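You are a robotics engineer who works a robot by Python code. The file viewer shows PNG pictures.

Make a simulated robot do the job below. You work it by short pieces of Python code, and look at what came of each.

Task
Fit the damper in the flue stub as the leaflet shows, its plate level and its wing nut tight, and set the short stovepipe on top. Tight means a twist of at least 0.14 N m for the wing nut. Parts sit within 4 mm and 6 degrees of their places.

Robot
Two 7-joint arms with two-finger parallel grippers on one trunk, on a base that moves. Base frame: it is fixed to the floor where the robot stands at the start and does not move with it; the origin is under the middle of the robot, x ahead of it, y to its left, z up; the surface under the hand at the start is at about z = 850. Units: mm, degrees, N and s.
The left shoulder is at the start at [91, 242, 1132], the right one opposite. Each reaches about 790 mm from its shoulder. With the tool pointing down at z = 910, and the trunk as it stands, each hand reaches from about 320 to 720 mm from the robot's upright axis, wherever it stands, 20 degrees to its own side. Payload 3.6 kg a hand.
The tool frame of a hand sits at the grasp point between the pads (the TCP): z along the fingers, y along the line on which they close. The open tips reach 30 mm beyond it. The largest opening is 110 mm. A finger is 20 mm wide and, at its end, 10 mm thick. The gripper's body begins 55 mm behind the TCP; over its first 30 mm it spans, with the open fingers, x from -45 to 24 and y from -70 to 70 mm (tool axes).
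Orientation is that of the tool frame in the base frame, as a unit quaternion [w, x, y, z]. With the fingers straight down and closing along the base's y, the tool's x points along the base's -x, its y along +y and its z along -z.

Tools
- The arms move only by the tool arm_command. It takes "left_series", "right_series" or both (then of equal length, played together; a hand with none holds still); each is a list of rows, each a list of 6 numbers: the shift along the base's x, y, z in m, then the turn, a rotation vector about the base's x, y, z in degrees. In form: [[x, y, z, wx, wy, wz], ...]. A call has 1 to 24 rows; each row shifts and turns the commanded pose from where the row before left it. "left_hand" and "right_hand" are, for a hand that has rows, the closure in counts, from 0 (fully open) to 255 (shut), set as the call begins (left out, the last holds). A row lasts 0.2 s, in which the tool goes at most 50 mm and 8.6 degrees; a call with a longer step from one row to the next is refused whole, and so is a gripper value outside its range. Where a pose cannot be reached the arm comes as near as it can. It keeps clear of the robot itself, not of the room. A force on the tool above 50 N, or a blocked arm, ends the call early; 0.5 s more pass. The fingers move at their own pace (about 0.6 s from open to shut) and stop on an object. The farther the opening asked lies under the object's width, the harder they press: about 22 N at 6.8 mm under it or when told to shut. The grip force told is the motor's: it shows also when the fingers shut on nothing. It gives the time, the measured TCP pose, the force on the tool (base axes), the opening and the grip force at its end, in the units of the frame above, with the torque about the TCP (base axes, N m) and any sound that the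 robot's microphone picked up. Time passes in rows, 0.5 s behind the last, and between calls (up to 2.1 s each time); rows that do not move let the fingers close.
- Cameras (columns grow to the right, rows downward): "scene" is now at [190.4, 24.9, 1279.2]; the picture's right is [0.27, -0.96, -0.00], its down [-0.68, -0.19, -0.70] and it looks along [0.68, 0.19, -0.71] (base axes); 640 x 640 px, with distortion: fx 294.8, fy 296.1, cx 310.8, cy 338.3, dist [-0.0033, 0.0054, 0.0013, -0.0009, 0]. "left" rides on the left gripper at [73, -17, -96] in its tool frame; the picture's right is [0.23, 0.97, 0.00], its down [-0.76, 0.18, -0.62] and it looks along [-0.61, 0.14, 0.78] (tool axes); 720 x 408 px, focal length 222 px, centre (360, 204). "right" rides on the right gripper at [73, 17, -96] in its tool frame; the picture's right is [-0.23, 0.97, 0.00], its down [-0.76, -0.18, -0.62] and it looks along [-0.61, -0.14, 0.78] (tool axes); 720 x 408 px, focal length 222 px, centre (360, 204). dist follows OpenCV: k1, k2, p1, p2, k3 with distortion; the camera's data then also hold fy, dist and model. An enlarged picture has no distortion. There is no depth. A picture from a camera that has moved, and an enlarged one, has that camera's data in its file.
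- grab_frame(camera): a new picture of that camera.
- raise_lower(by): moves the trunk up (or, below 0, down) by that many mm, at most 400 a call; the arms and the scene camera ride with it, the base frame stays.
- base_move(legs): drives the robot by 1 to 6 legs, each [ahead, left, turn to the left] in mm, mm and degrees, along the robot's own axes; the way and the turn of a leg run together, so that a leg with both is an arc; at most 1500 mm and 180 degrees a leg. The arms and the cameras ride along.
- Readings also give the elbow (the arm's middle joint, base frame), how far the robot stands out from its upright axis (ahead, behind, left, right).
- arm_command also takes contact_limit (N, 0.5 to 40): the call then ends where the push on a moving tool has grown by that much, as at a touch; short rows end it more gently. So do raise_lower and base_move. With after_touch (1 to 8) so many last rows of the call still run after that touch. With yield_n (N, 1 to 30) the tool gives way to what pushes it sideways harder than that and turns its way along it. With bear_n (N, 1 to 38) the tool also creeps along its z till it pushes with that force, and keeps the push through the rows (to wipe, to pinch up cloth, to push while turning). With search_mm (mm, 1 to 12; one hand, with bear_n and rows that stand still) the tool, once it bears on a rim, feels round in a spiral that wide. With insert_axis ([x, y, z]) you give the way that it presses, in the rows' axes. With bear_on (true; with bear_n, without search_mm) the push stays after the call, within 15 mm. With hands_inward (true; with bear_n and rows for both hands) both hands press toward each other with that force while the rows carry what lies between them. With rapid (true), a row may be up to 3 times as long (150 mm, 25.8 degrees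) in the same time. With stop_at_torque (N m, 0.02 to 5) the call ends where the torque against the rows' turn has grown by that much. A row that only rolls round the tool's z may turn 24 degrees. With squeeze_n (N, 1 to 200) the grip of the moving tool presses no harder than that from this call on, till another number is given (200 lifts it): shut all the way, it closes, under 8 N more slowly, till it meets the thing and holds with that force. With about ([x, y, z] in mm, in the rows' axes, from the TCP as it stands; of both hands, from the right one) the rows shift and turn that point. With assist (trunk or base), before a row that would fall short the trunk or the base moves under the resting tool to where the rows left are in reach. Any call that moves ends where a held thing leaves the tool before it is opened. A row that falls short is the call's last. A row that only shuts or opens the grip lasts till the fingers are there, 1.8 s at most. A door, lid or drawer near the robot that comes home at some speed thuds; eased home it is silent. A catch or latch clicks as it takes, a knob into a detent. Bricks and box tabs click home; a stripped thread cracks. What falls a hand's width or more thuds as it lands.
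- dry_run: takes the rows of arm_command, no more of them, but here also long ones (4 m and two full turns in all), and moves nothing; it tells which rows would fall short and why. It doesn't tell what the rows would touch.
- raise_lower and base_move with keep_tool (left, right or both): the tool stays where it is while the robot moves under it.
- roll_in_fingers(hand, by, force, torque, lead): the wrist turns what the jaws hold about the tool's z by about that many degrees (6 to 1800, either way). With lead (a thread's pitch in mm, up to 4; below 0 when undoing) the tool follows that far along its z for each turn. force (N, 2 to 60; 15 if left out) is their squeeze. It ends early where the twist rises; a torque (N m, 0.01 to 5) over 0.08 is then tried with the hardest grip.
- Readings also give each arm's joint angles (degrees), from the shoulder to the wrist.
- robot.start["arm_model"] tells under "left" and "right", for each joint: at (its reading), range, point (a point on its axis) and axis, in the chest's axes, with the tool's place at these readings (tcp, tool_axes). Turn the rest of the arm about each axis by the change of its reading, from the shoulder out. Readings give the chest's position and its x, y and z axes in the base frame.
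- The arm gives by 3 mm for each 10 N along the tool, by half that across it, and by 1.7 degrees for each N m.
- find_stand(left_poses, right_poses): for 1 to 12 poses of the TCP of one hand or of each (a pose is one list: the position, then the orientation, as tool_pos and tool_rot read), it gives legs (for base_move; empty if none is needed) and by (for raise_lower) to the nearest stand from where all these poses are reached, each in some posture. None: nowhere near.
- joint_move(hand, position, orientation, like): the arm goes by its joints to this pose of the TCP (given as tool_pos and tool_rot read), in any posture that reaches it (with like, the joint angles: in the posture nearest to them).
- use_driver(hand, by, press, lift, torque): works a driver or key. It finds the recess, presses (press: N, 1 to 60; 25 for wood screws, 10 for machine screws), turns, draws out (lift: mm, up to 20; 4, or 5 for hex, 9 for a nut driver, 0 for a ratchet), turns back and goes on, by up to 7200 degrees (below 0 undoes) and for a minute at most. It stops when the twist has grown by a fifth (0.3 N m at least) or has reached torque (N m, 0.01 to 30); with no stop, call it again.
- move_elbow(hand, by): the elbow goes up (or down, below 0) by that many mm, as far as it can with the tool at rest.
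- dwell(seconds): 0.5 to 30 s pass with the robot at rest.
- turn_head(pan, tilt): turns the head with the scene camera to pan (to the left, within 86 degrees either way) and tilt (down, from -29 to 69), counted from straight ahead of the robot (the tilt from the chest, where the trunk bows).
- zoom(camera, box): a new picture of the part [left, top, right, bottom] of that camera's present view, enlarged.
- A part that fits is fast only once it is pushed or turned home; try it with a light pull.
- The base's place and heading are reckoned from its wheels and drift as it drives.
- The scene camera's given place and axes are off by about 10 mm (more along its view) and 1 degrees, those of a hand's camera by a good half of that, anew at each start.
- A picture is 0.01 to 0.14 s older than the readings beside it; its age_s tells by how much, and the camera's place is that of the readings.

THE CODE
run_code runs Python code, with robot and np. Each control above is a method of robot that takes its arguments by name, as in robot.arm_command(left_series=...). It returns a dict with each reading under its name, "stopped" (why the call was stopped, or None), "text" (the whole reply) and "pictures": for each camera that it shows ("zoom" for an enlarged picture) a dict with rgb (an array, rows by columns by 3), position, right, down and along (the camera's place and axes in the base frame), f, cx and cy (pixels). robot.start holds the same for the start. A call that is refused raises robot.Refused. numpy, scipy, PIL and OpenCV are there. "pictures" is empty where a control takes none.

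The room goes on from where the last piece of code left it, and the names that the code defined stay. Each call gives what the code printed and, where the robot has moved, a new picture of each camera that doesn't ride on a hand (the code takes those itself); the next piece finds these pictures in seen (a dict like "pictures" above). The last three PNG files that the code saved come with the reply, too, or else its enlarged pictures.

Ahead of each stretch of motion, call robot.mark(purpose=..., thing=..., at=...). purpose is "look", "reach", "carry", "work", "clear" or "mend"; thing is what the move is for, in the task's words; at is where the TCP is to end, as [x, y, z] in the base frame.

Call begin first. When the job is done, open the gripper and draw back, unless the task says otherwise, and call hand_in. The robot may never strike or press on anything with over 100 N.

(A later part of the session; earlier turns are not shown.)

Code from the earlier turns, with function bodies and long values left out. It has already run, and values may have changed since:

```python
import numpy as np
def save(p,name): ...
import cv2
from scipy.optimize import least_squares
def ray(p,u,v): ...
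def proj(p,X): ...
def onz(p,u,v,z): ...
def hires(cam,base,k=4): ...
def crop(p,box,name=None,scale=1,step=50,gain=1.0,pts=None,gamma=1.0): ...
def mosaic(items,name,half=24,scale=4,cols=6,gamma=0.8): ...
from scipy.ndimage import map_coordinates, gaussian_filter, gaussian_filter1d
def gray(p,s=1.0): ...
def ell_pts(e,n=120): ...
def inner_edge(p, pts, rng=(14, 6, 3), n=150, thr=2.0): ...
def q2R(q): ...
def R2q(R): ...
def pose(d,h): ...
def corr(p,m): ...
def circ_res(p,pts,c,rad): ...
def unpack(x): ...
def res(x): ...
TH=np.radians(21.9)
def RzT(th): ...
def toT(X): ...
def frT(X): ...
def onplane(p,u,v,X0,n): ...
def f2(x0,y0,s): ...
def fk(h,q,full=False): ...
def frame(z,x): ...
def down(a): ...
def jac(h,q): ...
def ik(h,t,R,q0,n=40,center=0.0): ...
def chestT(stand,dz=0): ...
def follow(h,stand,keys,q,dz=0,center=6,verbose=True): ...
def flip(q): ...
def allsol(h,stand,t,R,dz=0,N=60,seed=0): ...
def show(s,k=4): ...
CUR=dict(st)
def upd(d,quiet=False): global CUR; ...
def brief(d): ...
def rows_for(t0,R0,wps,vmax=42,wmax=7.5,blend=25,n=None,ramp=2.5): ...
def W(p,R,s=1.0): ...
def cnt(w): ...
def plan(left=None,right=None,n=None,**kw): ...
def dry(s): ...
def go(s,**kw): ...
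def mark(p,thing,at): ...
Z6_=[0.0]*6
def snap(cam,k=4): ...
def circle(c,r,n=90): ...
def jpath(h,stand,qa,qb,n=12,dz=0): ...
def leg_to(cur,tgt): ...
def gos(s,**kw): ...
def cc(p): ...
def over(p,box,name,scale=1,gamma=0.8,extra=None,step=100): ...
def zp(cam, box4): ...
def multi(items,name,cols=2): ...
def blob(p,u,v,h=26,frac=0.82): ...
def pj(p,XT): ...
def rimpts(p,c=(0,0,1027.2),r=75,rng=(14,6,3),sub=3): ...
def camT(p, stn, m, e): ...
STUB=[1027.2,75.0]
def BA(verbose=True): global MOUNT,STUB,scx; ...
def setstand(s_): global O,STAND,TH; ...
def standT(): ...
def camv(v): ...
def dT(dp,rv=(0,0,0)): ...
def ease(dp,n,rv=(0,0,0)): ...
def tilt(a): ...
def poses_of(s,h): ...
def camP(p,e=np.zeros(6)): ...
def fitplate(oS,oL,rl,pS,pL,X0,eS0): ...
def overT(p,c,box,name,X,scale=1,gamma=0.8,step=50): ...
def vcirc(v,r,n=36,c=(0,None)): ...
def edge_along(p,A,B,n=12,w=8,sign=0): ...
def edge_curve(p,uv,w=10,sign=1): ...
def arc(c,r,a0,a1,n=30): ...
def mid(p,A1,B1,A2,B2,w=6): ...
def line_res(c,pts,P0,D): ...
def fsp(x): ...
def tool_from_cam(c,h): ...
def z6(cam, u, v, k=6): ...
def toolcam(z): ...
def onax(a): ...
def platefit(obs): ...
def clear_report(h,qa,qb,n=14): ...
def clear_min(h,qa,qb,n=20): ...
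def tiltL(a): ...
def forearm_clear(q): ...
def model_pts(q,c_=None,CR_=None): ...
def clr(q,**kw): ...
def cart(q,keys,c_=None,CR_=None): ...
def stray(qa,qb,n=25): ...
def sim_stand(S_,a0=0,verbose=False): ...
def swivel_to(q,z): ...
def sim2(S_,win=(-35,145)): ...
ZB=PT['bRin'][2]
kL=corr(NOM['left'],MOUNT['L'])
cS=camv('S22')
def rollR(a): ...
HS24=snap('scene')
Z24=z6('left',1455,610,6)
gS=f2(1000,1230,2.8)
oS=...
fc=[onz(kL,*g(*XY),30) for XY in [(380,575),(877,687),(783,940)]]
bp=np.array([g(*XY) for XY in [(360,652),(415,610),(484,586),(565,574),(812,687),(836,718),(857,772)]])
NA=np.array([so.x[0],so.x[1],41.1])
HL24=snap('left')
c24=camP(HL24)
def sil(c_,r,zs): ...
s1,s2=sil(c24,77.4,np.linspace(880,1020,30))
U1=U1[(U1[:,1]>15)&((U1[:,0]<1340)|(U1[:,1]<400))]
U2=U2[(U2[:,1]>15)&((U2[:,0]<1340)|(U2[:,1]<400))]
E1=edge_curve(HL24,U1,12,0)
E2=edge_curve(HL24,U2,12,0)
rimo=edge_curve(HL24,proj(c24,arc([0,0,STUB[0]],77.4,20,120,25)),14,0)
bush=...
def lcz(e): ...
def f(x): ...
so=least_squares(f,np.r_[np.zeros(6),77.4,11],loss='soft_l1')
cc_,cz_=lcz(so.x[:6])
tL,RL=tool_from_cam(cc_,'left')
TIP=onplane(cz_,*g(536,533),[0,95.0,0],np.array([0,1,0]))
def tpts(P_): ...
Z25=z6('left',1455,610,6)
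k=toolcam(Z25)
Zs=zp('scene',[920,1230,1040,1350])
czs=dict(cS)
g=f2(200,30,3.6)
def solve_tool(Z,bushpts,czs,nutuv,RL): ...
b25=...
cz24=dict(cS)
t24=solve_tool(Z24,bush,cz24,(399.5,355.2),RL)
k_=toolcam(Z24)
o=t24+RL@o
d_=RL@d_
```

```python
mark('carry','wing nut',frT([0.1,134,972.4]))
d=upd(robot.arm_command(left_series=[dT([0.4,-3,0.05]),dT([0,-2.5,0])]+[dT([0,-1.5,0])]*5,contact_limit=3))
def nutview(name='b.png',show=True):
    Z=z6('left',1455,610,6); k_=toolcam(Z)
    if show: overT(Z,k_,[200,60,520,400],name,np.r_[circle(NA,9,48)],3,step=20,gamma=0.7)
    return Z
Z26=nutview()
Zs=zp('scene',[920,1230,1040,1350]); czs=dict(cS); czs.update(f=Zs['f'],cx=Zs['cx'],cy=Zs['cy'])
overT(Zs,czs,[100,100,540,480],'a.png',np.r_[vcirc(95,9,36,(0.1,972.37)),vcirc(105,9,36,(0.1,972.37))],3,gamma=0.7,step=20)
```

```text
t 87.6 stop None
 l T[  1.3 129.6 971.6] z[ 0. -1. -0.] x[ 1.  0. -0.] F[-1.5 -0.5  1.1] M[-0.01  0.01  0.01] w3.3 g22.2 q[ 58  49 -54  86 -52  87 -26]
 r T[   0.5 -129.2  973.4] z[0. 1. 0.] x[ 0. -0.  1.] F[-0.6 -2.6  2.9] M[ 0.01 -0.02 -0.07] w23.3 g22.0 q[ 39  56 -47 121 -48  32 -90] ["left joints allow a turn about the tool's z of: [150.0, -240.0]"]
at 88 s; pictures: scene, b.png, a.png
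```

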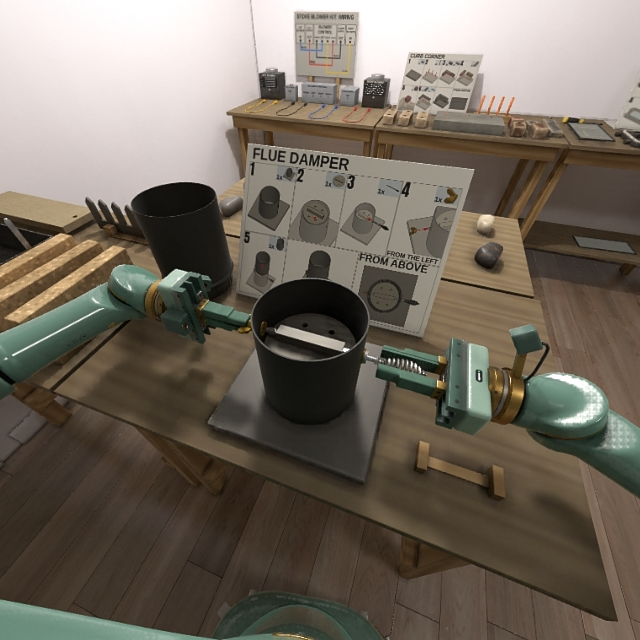

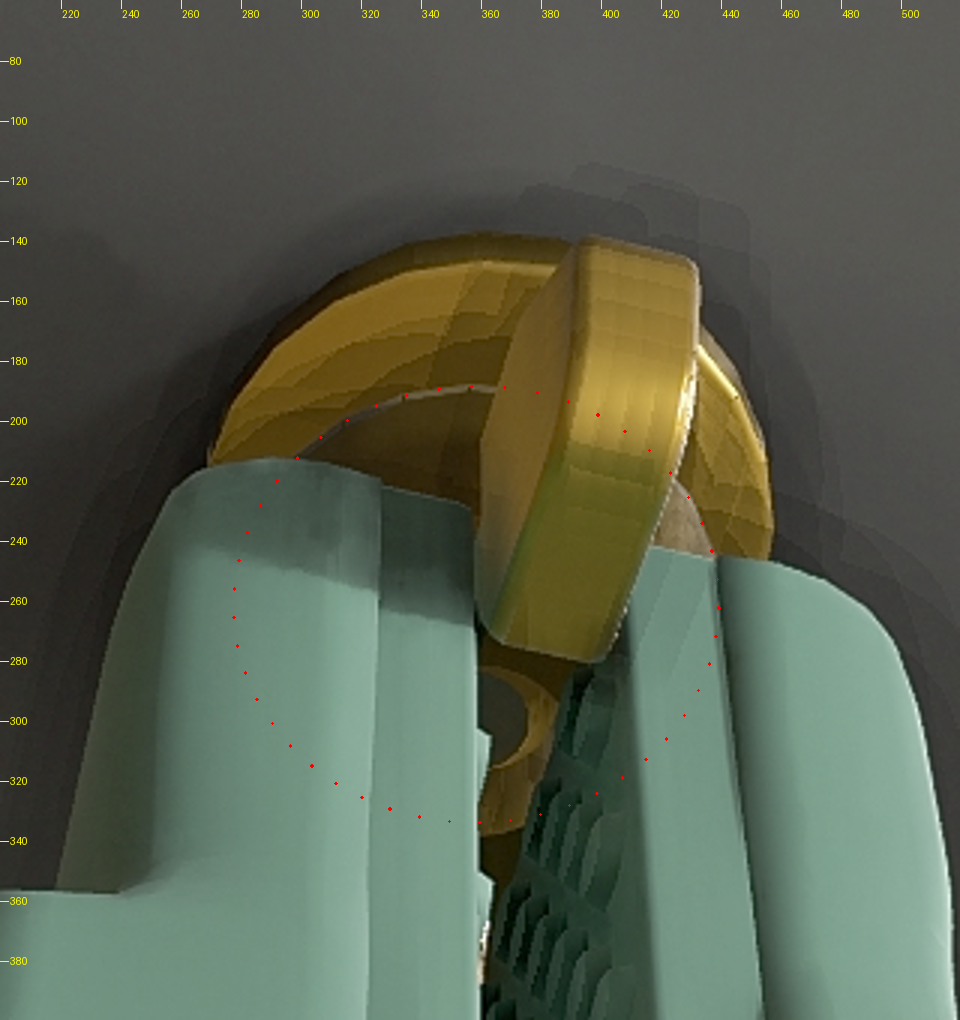

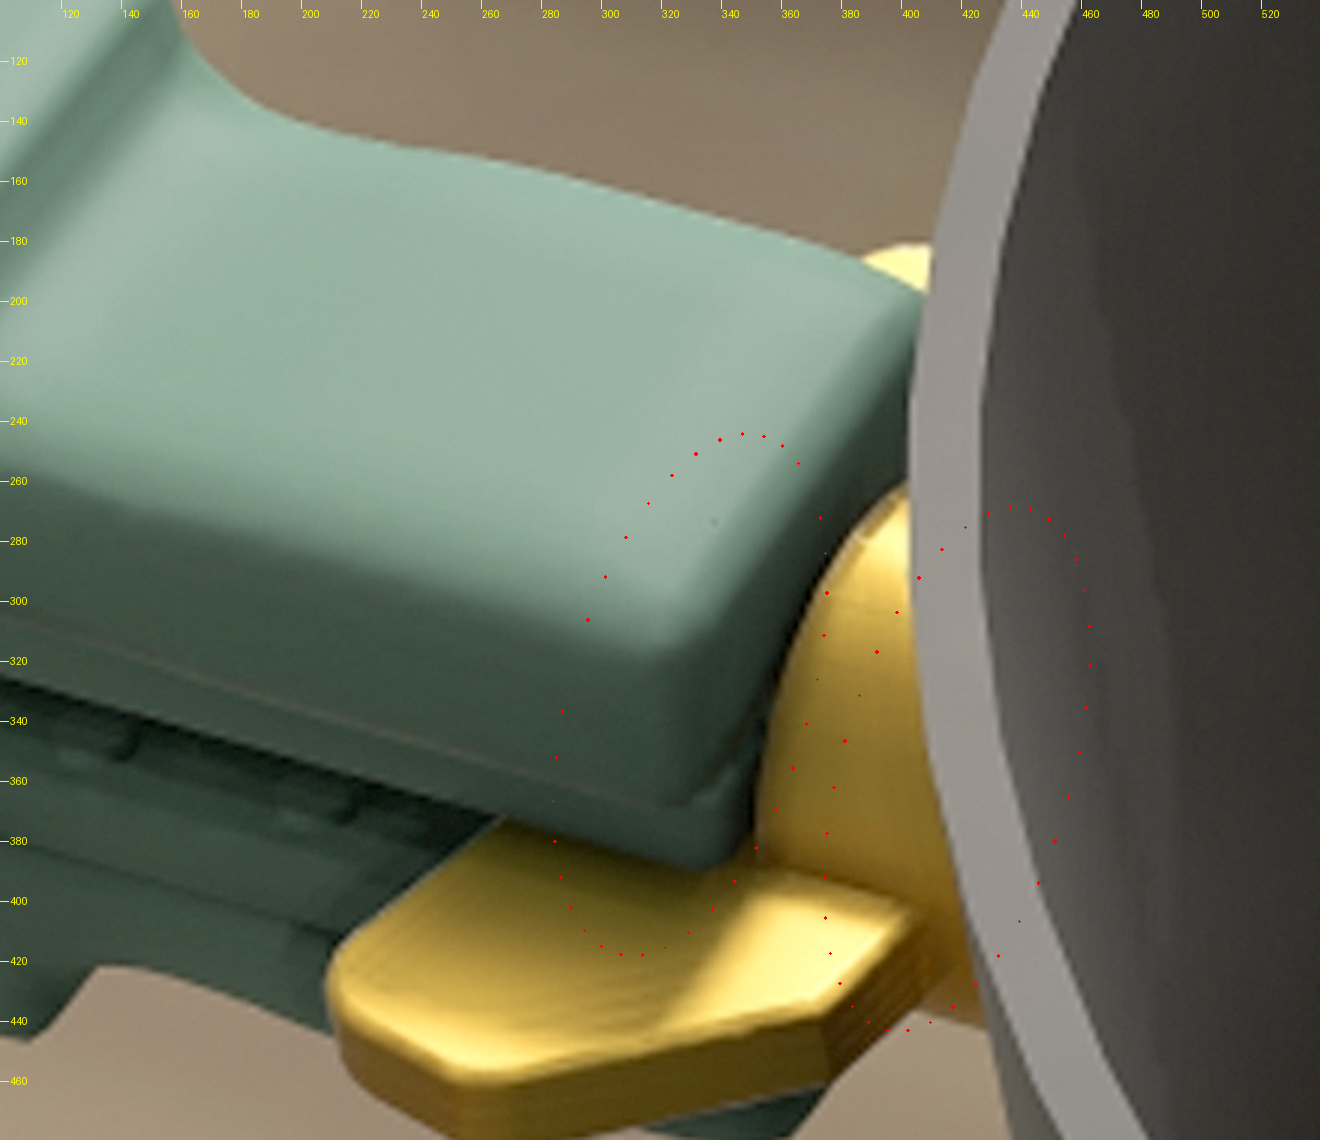

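```python
mark('carry','wing nut',frT([0.1,124,972.4]))
d=upd(robot.arm_command(left_series=[dT([-0.15,-1.5,0.1])]+[dT([0,-1.5,0])]*6,contact_limit=3)); print(d['text'])
Z27=nutview()
Zs=zp('scene',[920,1230,1040,1350]); czs=dict(cS); czs.update(f=Zs['f'],cx=Zs['cx'],cy=Zs['cy'])
overT(Zs,czs,[100,100,540,480],'a.png',np.r_[vcirc(95,9,36,(0.1,972.37)),vcirc(89.3,9,36,(0.1,972.37))],3,gamma=0.7,step=20)
```

```text
t 88.9 stop stopped in row 4 (left hand): the force on the tool changed by as much as was asked; the commanded pose now lies on the row's line, as far along as the tool got
 l T[ -0.1 125.6 971.2] z[ 0. -1. -0.] x[ 1.  0. -0.] F[-1.3  0.5  1.5] M[-0.03 -0.01 -0.03] w3.3 g21.7 q[ 58  49 -54  87 -52  86 -26]
 r T[   0.6 -129.2  973.4] z[0. 1. 0.] x[ 0. -0.  1.] F[ 0.9 -0.7  1.8] M[ 0.01 -0.    0.01] w23.3 g21.5 q[ 39  56 -47 121 -48  32 -90] ["left joints allow a turn about the tool's z of: [150.0, -240.0]", "stopped in row 4 (left hand): the force on the tool changed by as much as was asked; the commanded pose now lies on the row's line, as far along as the tool got"]
time_s: 88.9
left_tool_pos: [411.2, 133.8, 971.2]
left_tool_rot: [0.694, 0.694, 0.139, 0.137]
left_ft_force: [-1.4, 0.0, 1.5]
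left_moment: [-0.02, -0.02, -0.03]
left_grip_width: 3.3
left_gripper_force: 21.7
left_joint angles: [57.7, 48.7, -53.8, 86.7, -51.9, 86.3, -26.0]
left_elbow: [51.7, 256.9, 988.0]
right_tool_pos: [509.1, -101.5, 973.4]
right_tool_rot: [0.589, -0.394, -0.586, -0.393]
right_ft_force: [1.1, -0.3, 1.8]
right_moment: [0.01, 0.0, 0.01]
right_grip_width: 23.3
right_gripper_force: 21.5
right_joint angles: [38.7, 55.9, -46.9, 120.9, -47.7, 31.6, -90.1]
right_elbow: [533.0, -563.0, 969.0]
left joints allow a turn about the tool's z of: [150.0, -240.0]
trunk travel left (down, up): [-249.0, 515.0]
robot x, y, heading: [96.8, -270.2, 34.1]
stands out: [611.0, 316.0, 537.0, 564.0]
chest position: [153.8, -230.4, 1135.2]
chest axes: [[0.8101, 0.552, -0.1976], [-0.5631, 0.8264, 0.0], [0.1633, 0.1112, 0.9803]]
head pan, tilt: [8.0, 48.1]
stopped in row 4 (left hand): the force on the tool changed by as much as was asked; the commanded pose now lies on the row's line, as far along as the tool got
at 89 s; pictures: scene, b.png, a.png
```

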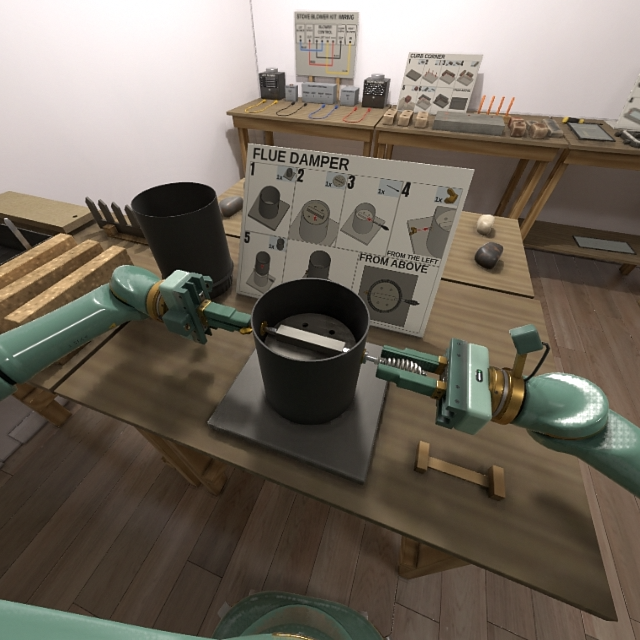

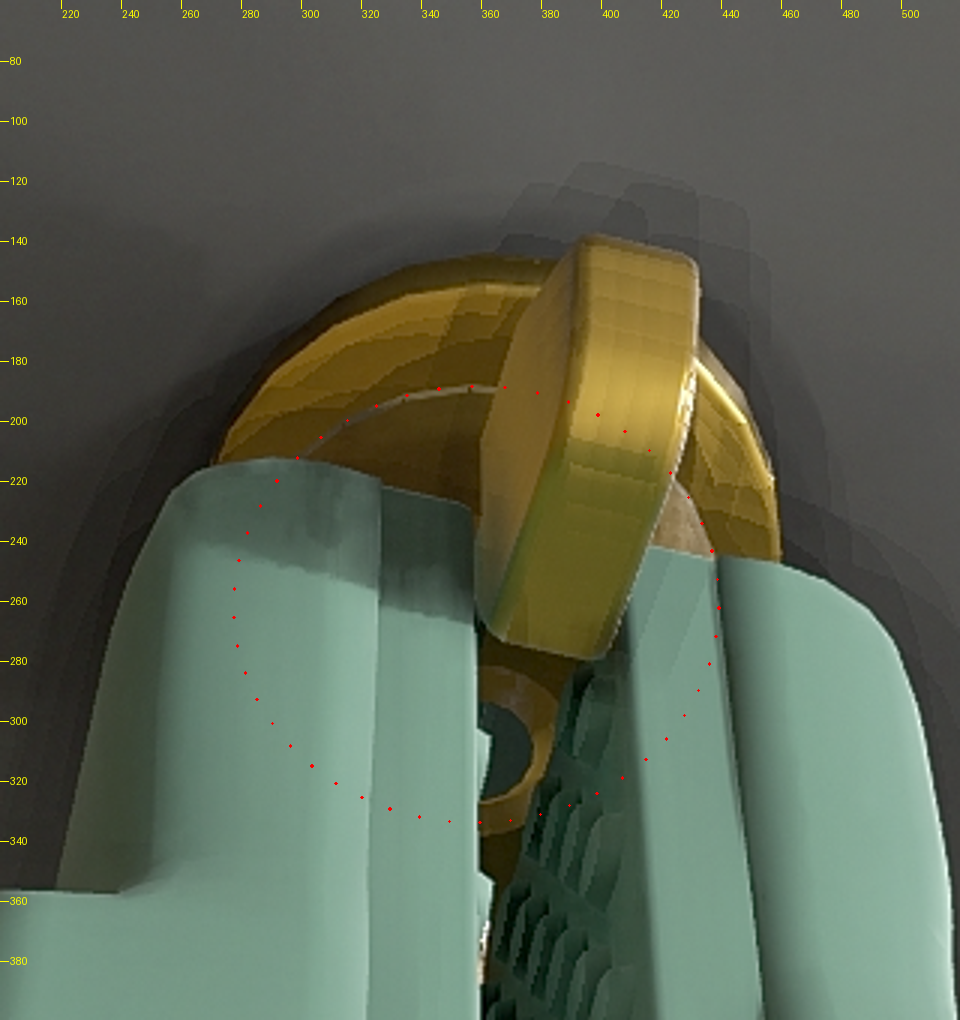

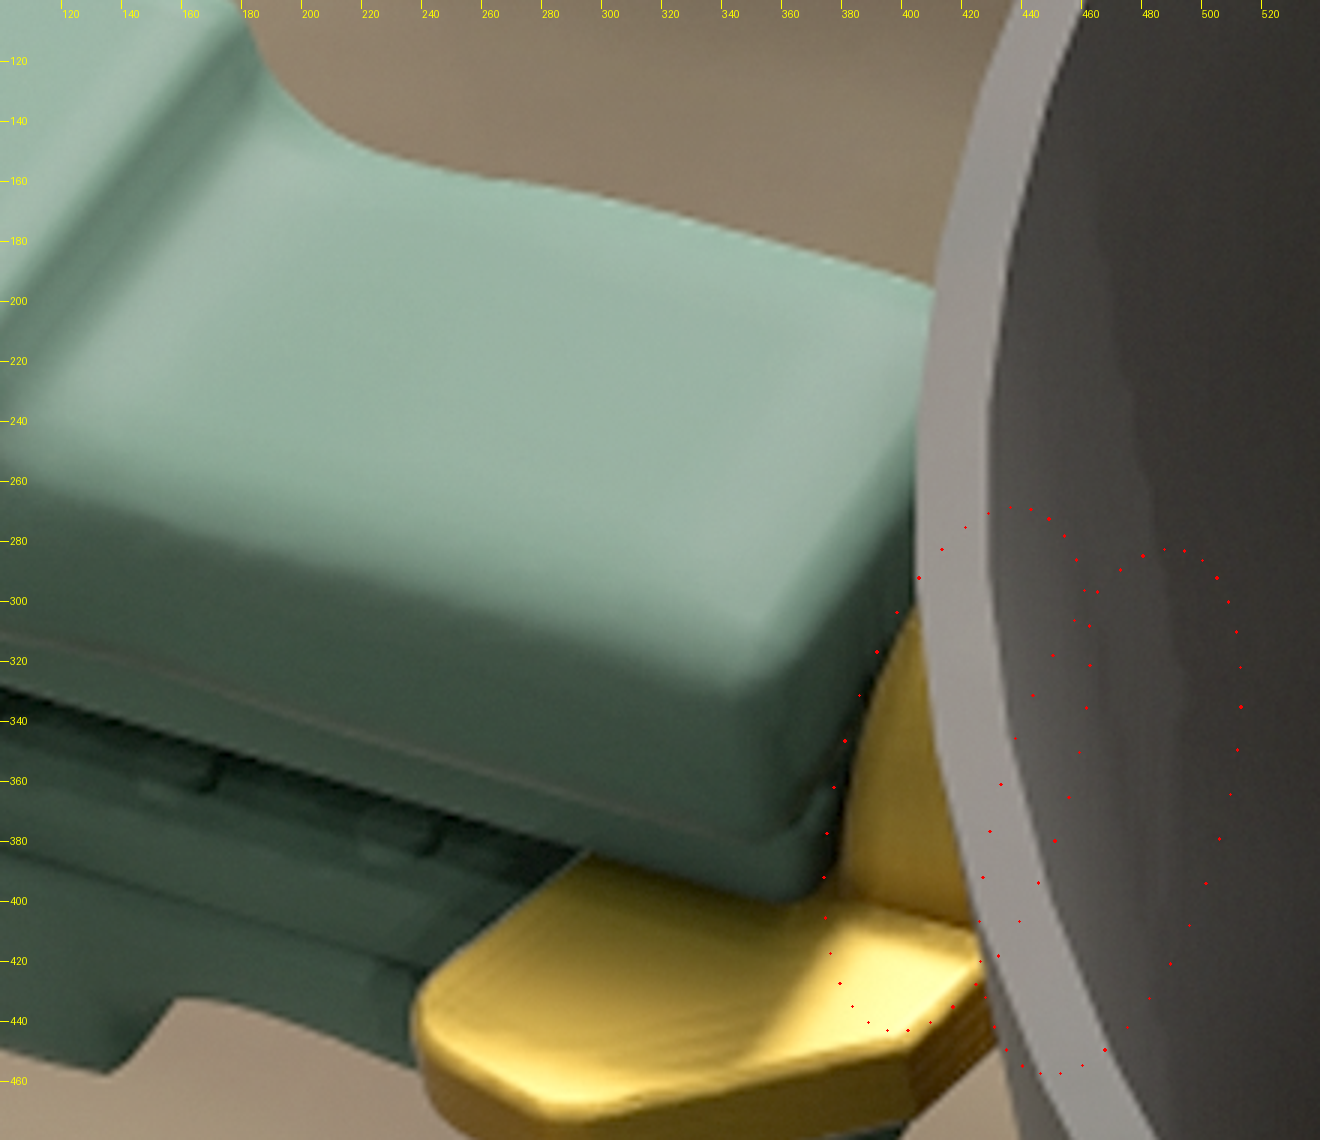

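```python
mark('reach','wing nut',frT([0.3,117.5,972.4]))
d=upd(robot.arm_command(left_series=[Z6_,dT([0.2,-3,0.1]),dT([0.2,-3.5,0.1]),dT([0,-1.3,0])],left_hand=cnt(28)))
Z28=z6('left',1455,660,5); k_=toolcam(Z28)
overT(Z28,k_,[220,40,520,408],'b.png',np.r_[circle([-0.55,0,23.3],9,48),circle([-0.55,0,33.3],9,48)],3,step=20,gamma=0.7)
Zs=zp('scene',[920,1230,1040,1350]); save(Zs,'a.png')
```

```text
t 90.4 stop None
 l T[  0.4 119.4 971. ] z[ 0. -1. -0.] x[ 1.  0. -0.] F[-0.7  0.1 -0.6] M[-0.02 -0.02  0.  ] w28.3 g0.0 q[ 58  48 -54  87 -52  85 -25]
 r T[   0.9 -129.2  973.4] z[-0.  1.  0.] x[ 0. -0.  1.] F[-0.4 -0.1  3. ] M[-0.01  0.06  0.01] w23.3 g21.7 q[ 39  56 -47 121 -48  32 -90] ["left joints allow a turn about the tool's z of: [150.0, -240.0]"]
at 90 s; pictures: scene, b.png, a.png
```

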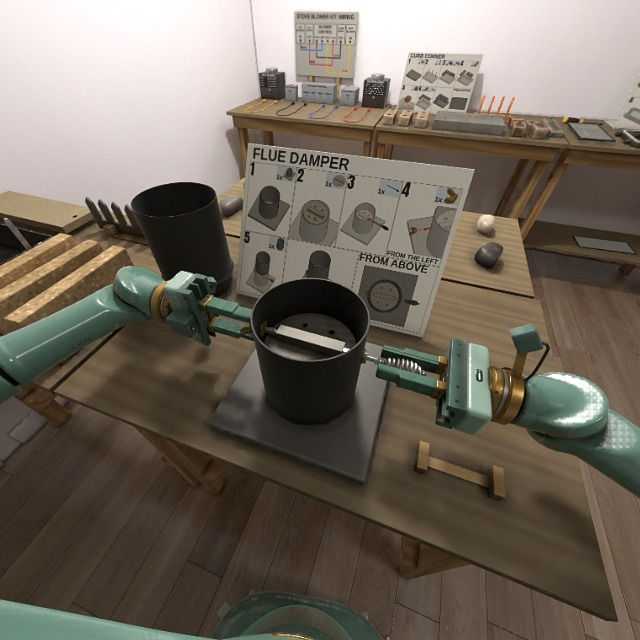

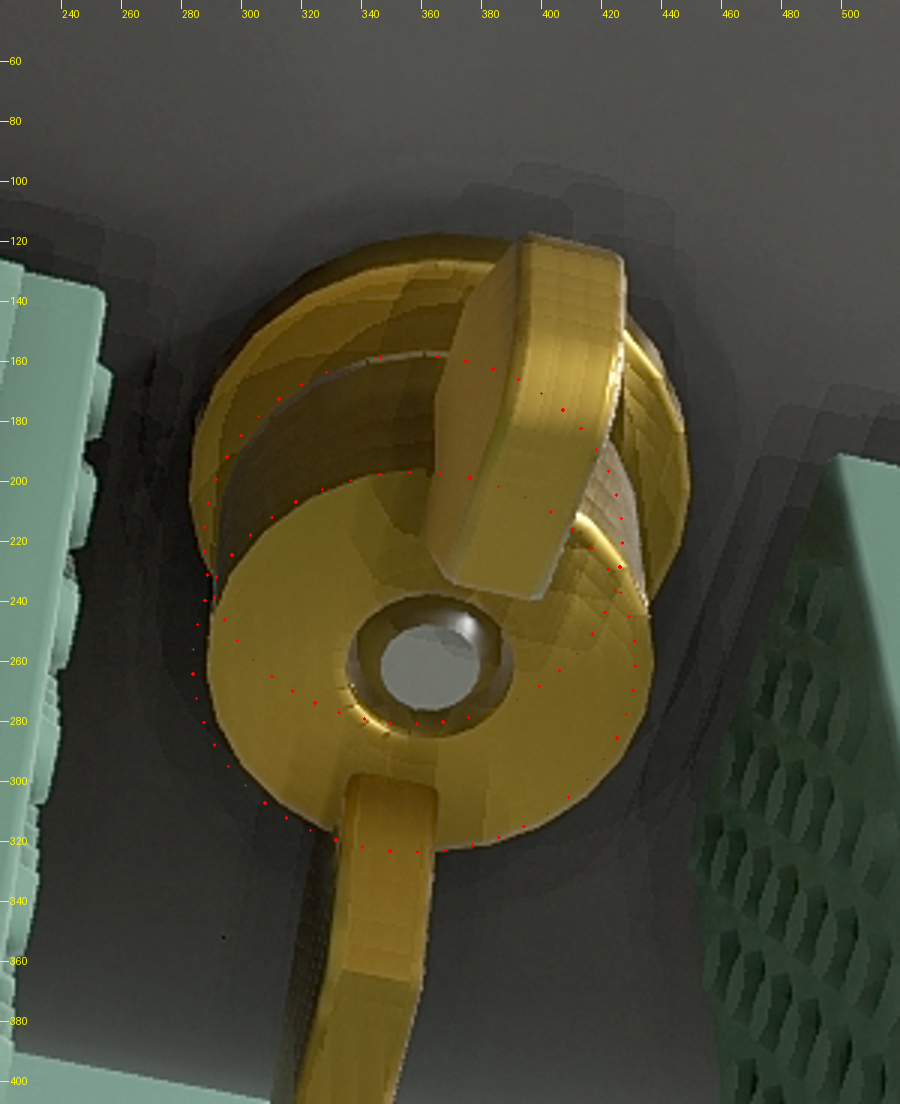

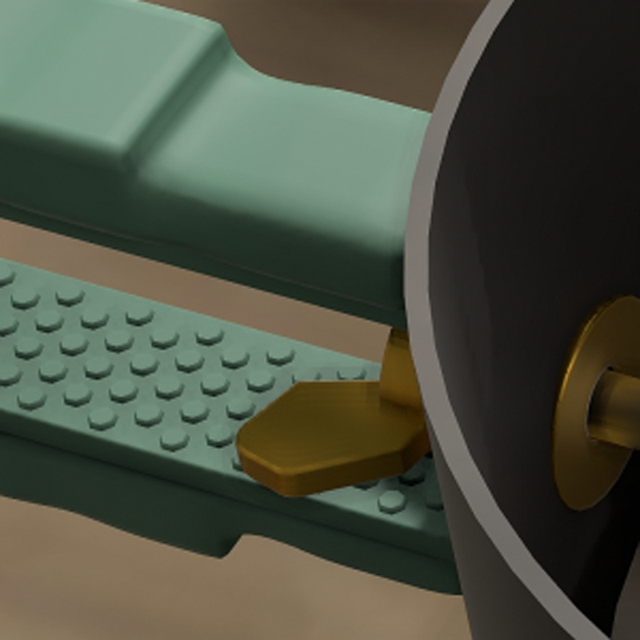

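```python
HS28=snap('scene')
def shift(a,b,box):
    x0,y0,x1,y1=box; A=gray({'rgb':a['rgb'][y0:y1,x0:x1]});B=gray({'rgb':b['rgb'][y0:y1,x0:x1]})
    A=cv2.Laplacian(gaussian_filter(A,1),cv2.CV_32F);B=cv2.Laplacian(gaussian_filter(B,1),cv2.CV_32F)
    return np.round(cv2.phaseCorrelate(A,B,cv2.createHanningWindow(A.shape[::-1],cv2.CV_32F))[0],2)
print('leaflet',shift(HS24,HS28,[1440,950,1760,1300]),'base corner L',shift(HS24,HS28,[780,1630,900,1750]),'base corner F',shift(HS24,HS28,[1390,1860,1510,1980]),'cradle',shift(HS24,HS28,[1640,1740,2040,2020]))
d=upd(robot.arm_command(left_series=[dT([0.2,0,0.65])]))
d=upd(robot.arm_command(left_series=[Z6_],left_hand=255))
mark('work','wing nut',frT([0.3,113,972.4]))
d=upd(robot.arm_command(left_series=[dT([0,-1.0,0])]*5,contact_limit=3))
Z29=z6('left',1455,660,5); k_=toolcam(Z29)
overT(Z29,k_,[220,40,520,408],'b.png',np.r_[circle([-0.55,0,23.3],9,48),circle([-0.55,0,33.3],9,48)],3,step=20,gamma=0.7)
```

```text
leaflet [0.64 0.06] base corner L [-0.22 -0.21] base corner F [0.41 0.14] cradle [0.38 0.06]
t 90.7 stop None
 l T[  1.9 118.  971.8] z[ 0. -1. -0.] x[ 1.  0. -0.] F[ 0.3  0.2 -0.5] M[ 0.01  0.03 -0.03] w28.3 g0.2 q[ 58  48 -54  87 -52  85 -25]
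 r T[   0.9 -129.2  973.4] z[-0.  1.  0.] x[ 0.01 -0.    1.  ] F[-0.8 -1.2  2.3] M[ 0.02 -0.01  0.  ] w23.3 g21.8 q[ 39  56 -47 121 -48  32 -90] ["left joints allow a turn about the tool's z of: [150.0, -240.0]"]
t 91.3 stop None
 l T[  2.3 118.  971.9] z[ 0. -1. -0.] x[ 1.  0. -0.] F[-0.3 -0.3  0.2] M[ 0.04  0.02 -0.01] w17.1 g22.0 q[ 58  48 -54  87 -52  85 -25]
 r T[   0.9 -129.2  973.4] z[-0.  1.  0.] x[ 0.01 -0.    1.  ] F[-1.1 -0.2  2.7] M[-0.01 -0.02 -0.03] w23.3 g21.7 q[ 39  56 -47 121 -48  32 -90] ["left joints allow a turn about the tool's z of: [150.0, -240.0]"]
t 92.4 stop stopped in row 3 (left hand): the force on the tool changed by as much as was asked; the commanded pose now lies on the row's line, as far along as the tool got
 l T[  0.9 119.  971.9] z[-0. -1. -0.] x[ 1. -0. -0.] F[-1.6  0.4 -0.1] M[ 0.05 -0.01  0.01] w17.1 g22.4 q[ 58  48 -54  87 -52  85 -25]
 r T[   0.9 -129.2  973.3] z[-0.  1.  0.] x[ 0.01 -0.    1.  ] F[0.3 0.8 2.4] M[ 0.02 -0.01  0.01] w23.3 g21.9 q[ 39  56 -47 121 -48  32 -90] ["left joints allow a turn about the tool's z of: [150.0, -240.0]", "stopped in row 3 (left hand): the force on the tool changed by as much as was asked; the commanded pose now lies on the row's line, as far along as the tool got"]
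at 92 s; pictures: scene, b.png
```

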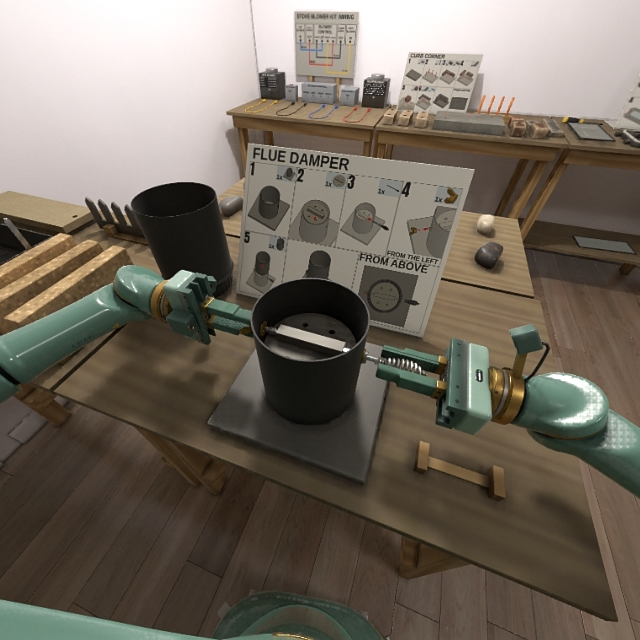

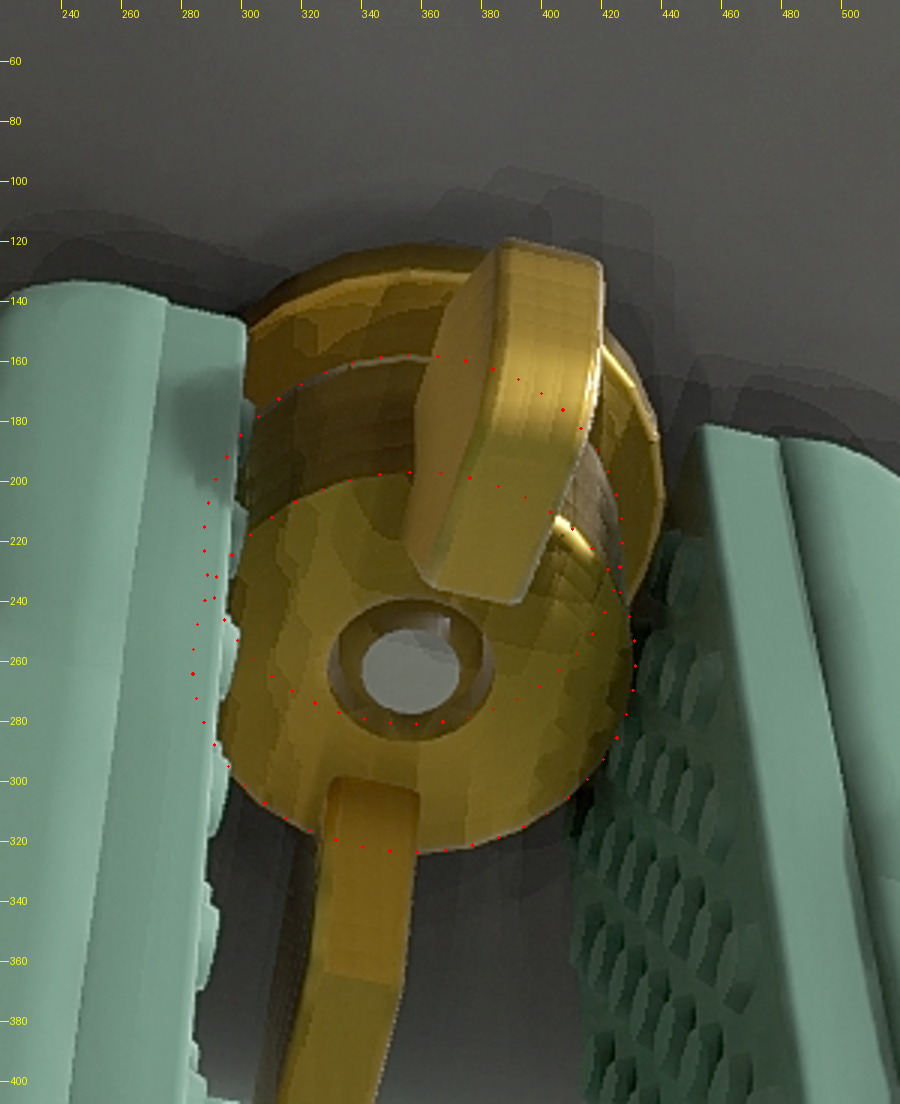

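```python
def rollrows(deg,step=22.5):
    n=int(np.ceil(abs(deg)/step-1e-6)); return [dT([0,0,0],[0,-deg/n,0])]*n
def camang():
    R=RzT(TH).T@pose(CUR,'left')[1]; return np.degrees(np.arctan2(R[2,0],R[0,0]))
def show_nut(name='b.png'):
    Z=z6('left',1455,660,5); k_=toolcam(Z)
    return Z,overT(Z,k_,[200,40,540,408],name,np.r_[circle([-0.55,0,23.3],9,48),circle([-0.55,0,33.3],9,48)],2.2,step=20,gamma=0.7)
mark('work','wing nut',frT([0.3,117,972.4]))
s={'left_series':rollrows(135)}
print(robot.dry_run(**s)['text'])
d=upd(robot.arm_command(**s,bear_n=3,stop_at_torque=0.12)); print(camang(),toT(d['left_elbow']))
Z30,_=show_nut()
```

```text
every row is in reach
t 94.0 stop None
 l T[  2.1 118.3 972.1] z[-0.01 -1.    0.01] x[-0.71  0.01  0.71] F[-3.2  3.8  0.1] M[ 0.03  0.03 -0.09] w17.1 g22.1 q[  48   41  -35   87  -69   93 -154]
 r T[   0.7 -129.3  973.4] z[0.   1.   0.01] x[ 0.   -0.01  1.  ] F[ 1.5 -1.1  1.3] M[ 0.01 -0.03 -0.08] w23.2 g22.7 q[ 39  56 -47 121 -48  32 -90] ["left joints allow a turn about the tool's z of: [20.0, -360.0]"]
135.05524495037417 [-284.55  346.86  946.2 ]
at 94 s; pictures: scene, b.png
```

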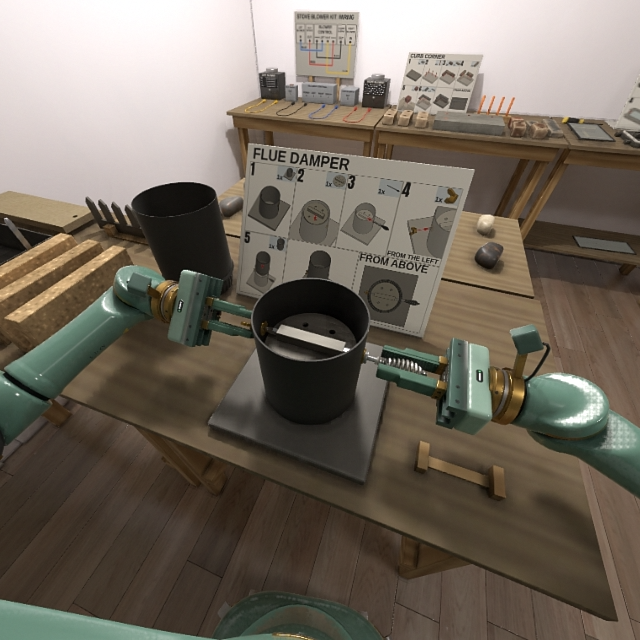

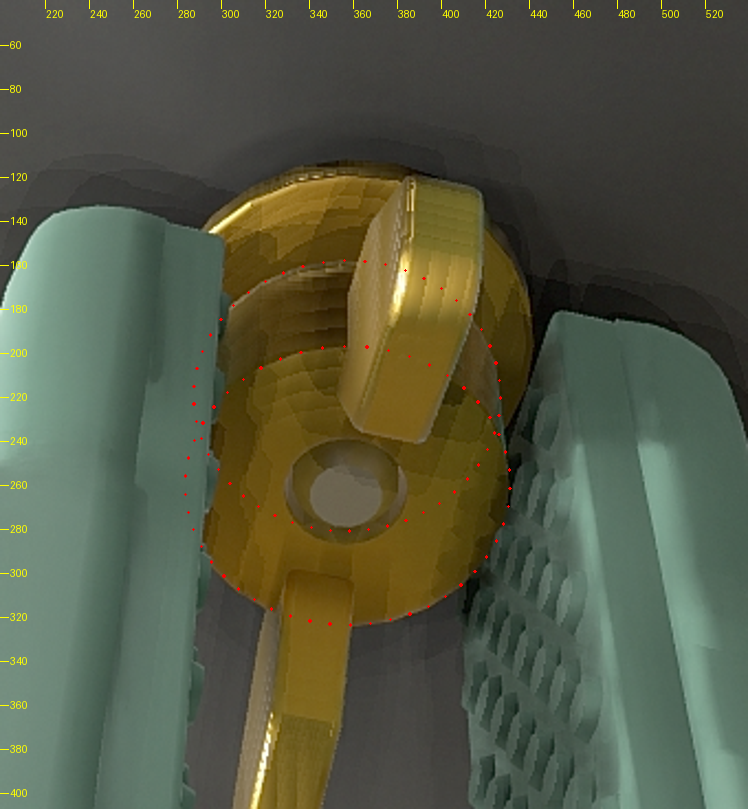

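```python
Z31,_=show_nut('b.png')
from PIL import Image
p=robot.grab_frame(camera='left')['pictures']['left']; Image.fromarray(p['rgb']).resize((1440,816),Image.LANCZOS).save('a.png')
p=robot.grab_frame(camera='scene')['pictures']['scene']; Image.fromarray(p['rgb']).resize((1280,1280),Image.LANCZOS).save('c.png')
```

```text
at 94 s; pictures: b.png, a.png, c.png
```

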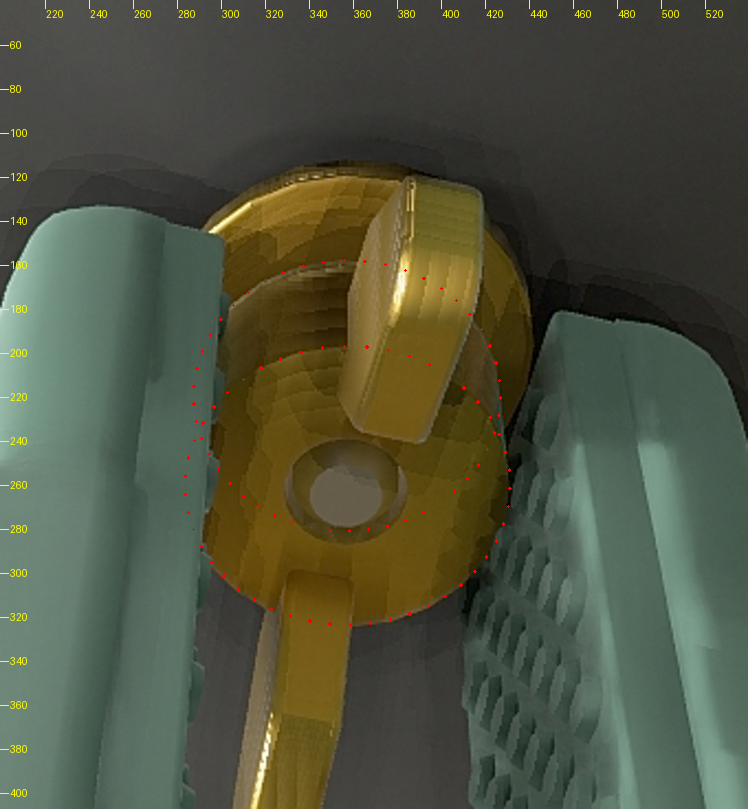

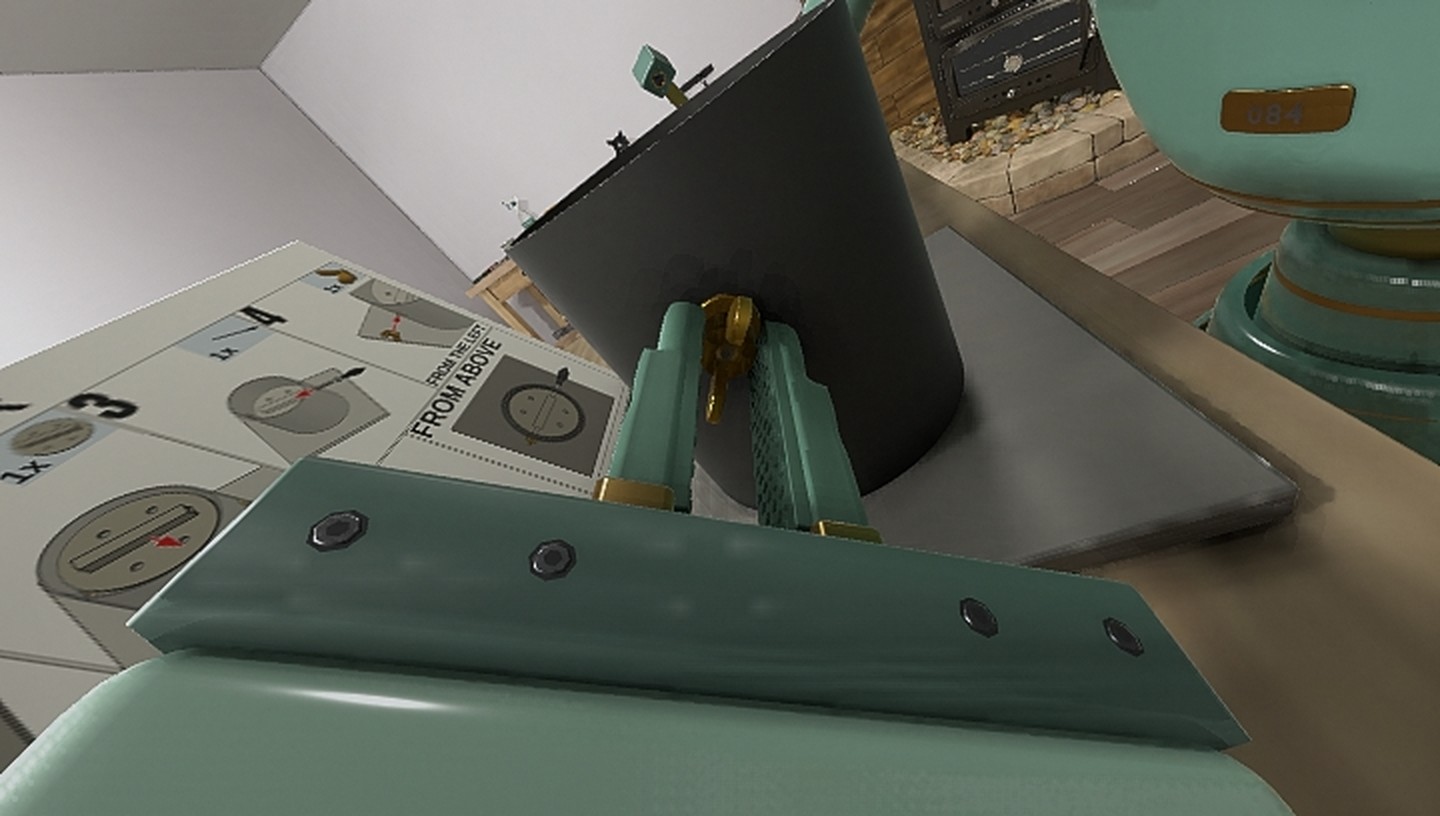

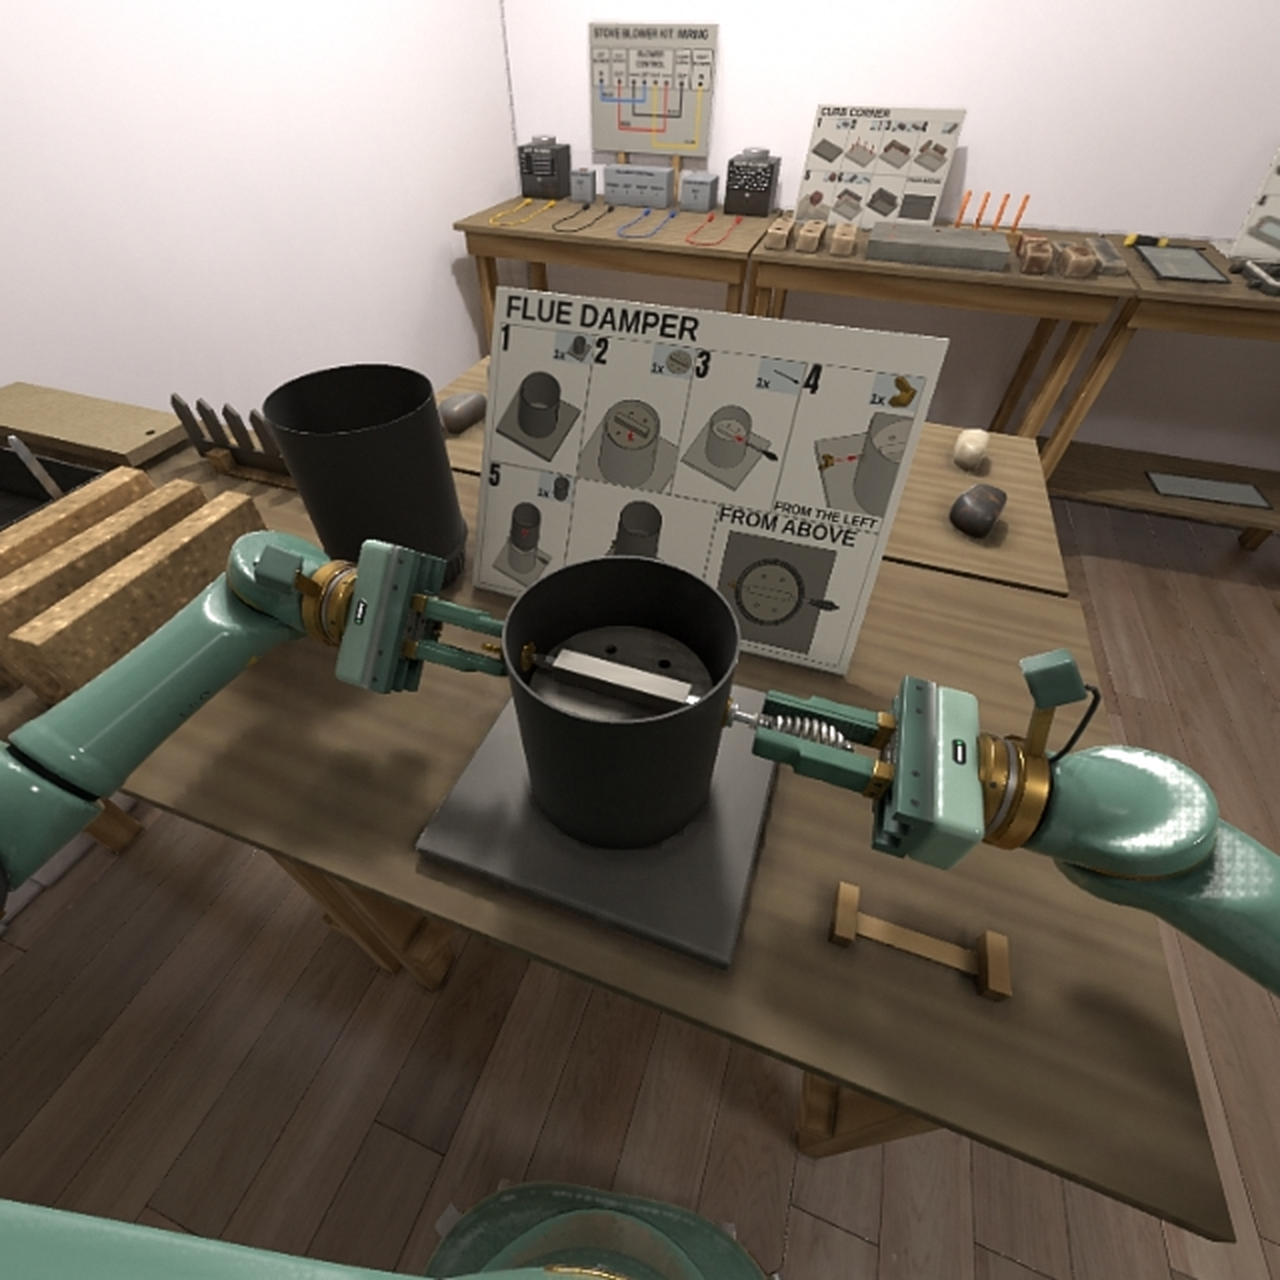

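```python
mark('work','wing nut',CUR['left_tool_pos'])
rows=[Z6_]+rollrows(-180)
rows[2]=dT([-0.4,0,0],[0,22.5,0])
print(rows[:3])
d=gos(dict(left_series=rows),left_hand=cnt(54))
print(camang())
Z32,_=show_nut('b.png')
p=robot.grab_frame(camera='left')['pictures']['left']; Image.fromarray(p['rgb']).resize((1440,816),Image.LANCZOS).save('a.png')
```

```text
[[0.0, 0.0, 0.0, 0.0, 0.0, 0.0], [0.0, 0.0, 0.0, -8.587390506838599, 20.796796010036218, 0.0], [-0.00036972081795619944, -0.00015266472012157508, 0.0, -8.587390506838599, 20.796796010036218, 0.0]]
t 97.3 stop None
 l T[  1.9 117.2 971.8] z[-0. -1. -0.] x[ 0.7   0.   -0.71] F[0.1 0.3 0. ] M[ 0.08 -0.01  0.  ] w53.9 g0.0 q[ 61  49 -59  88 -48  84  18]
 r T[   0.9 -129.2  973.4] z[0. 1. 0.] x[ 0. -0.  1.] F[0.2 0.6 3.5] M[-0.    0.02 -0.04] w23.2 g21.9 q[ 39  56 -47 121 -48  32 -90] ["left joints allow a turn about the tool's z of: [200.0, -200.0]"]
-45.34140587353693
at 97 s; pictures: scene, b.png, a.png
```

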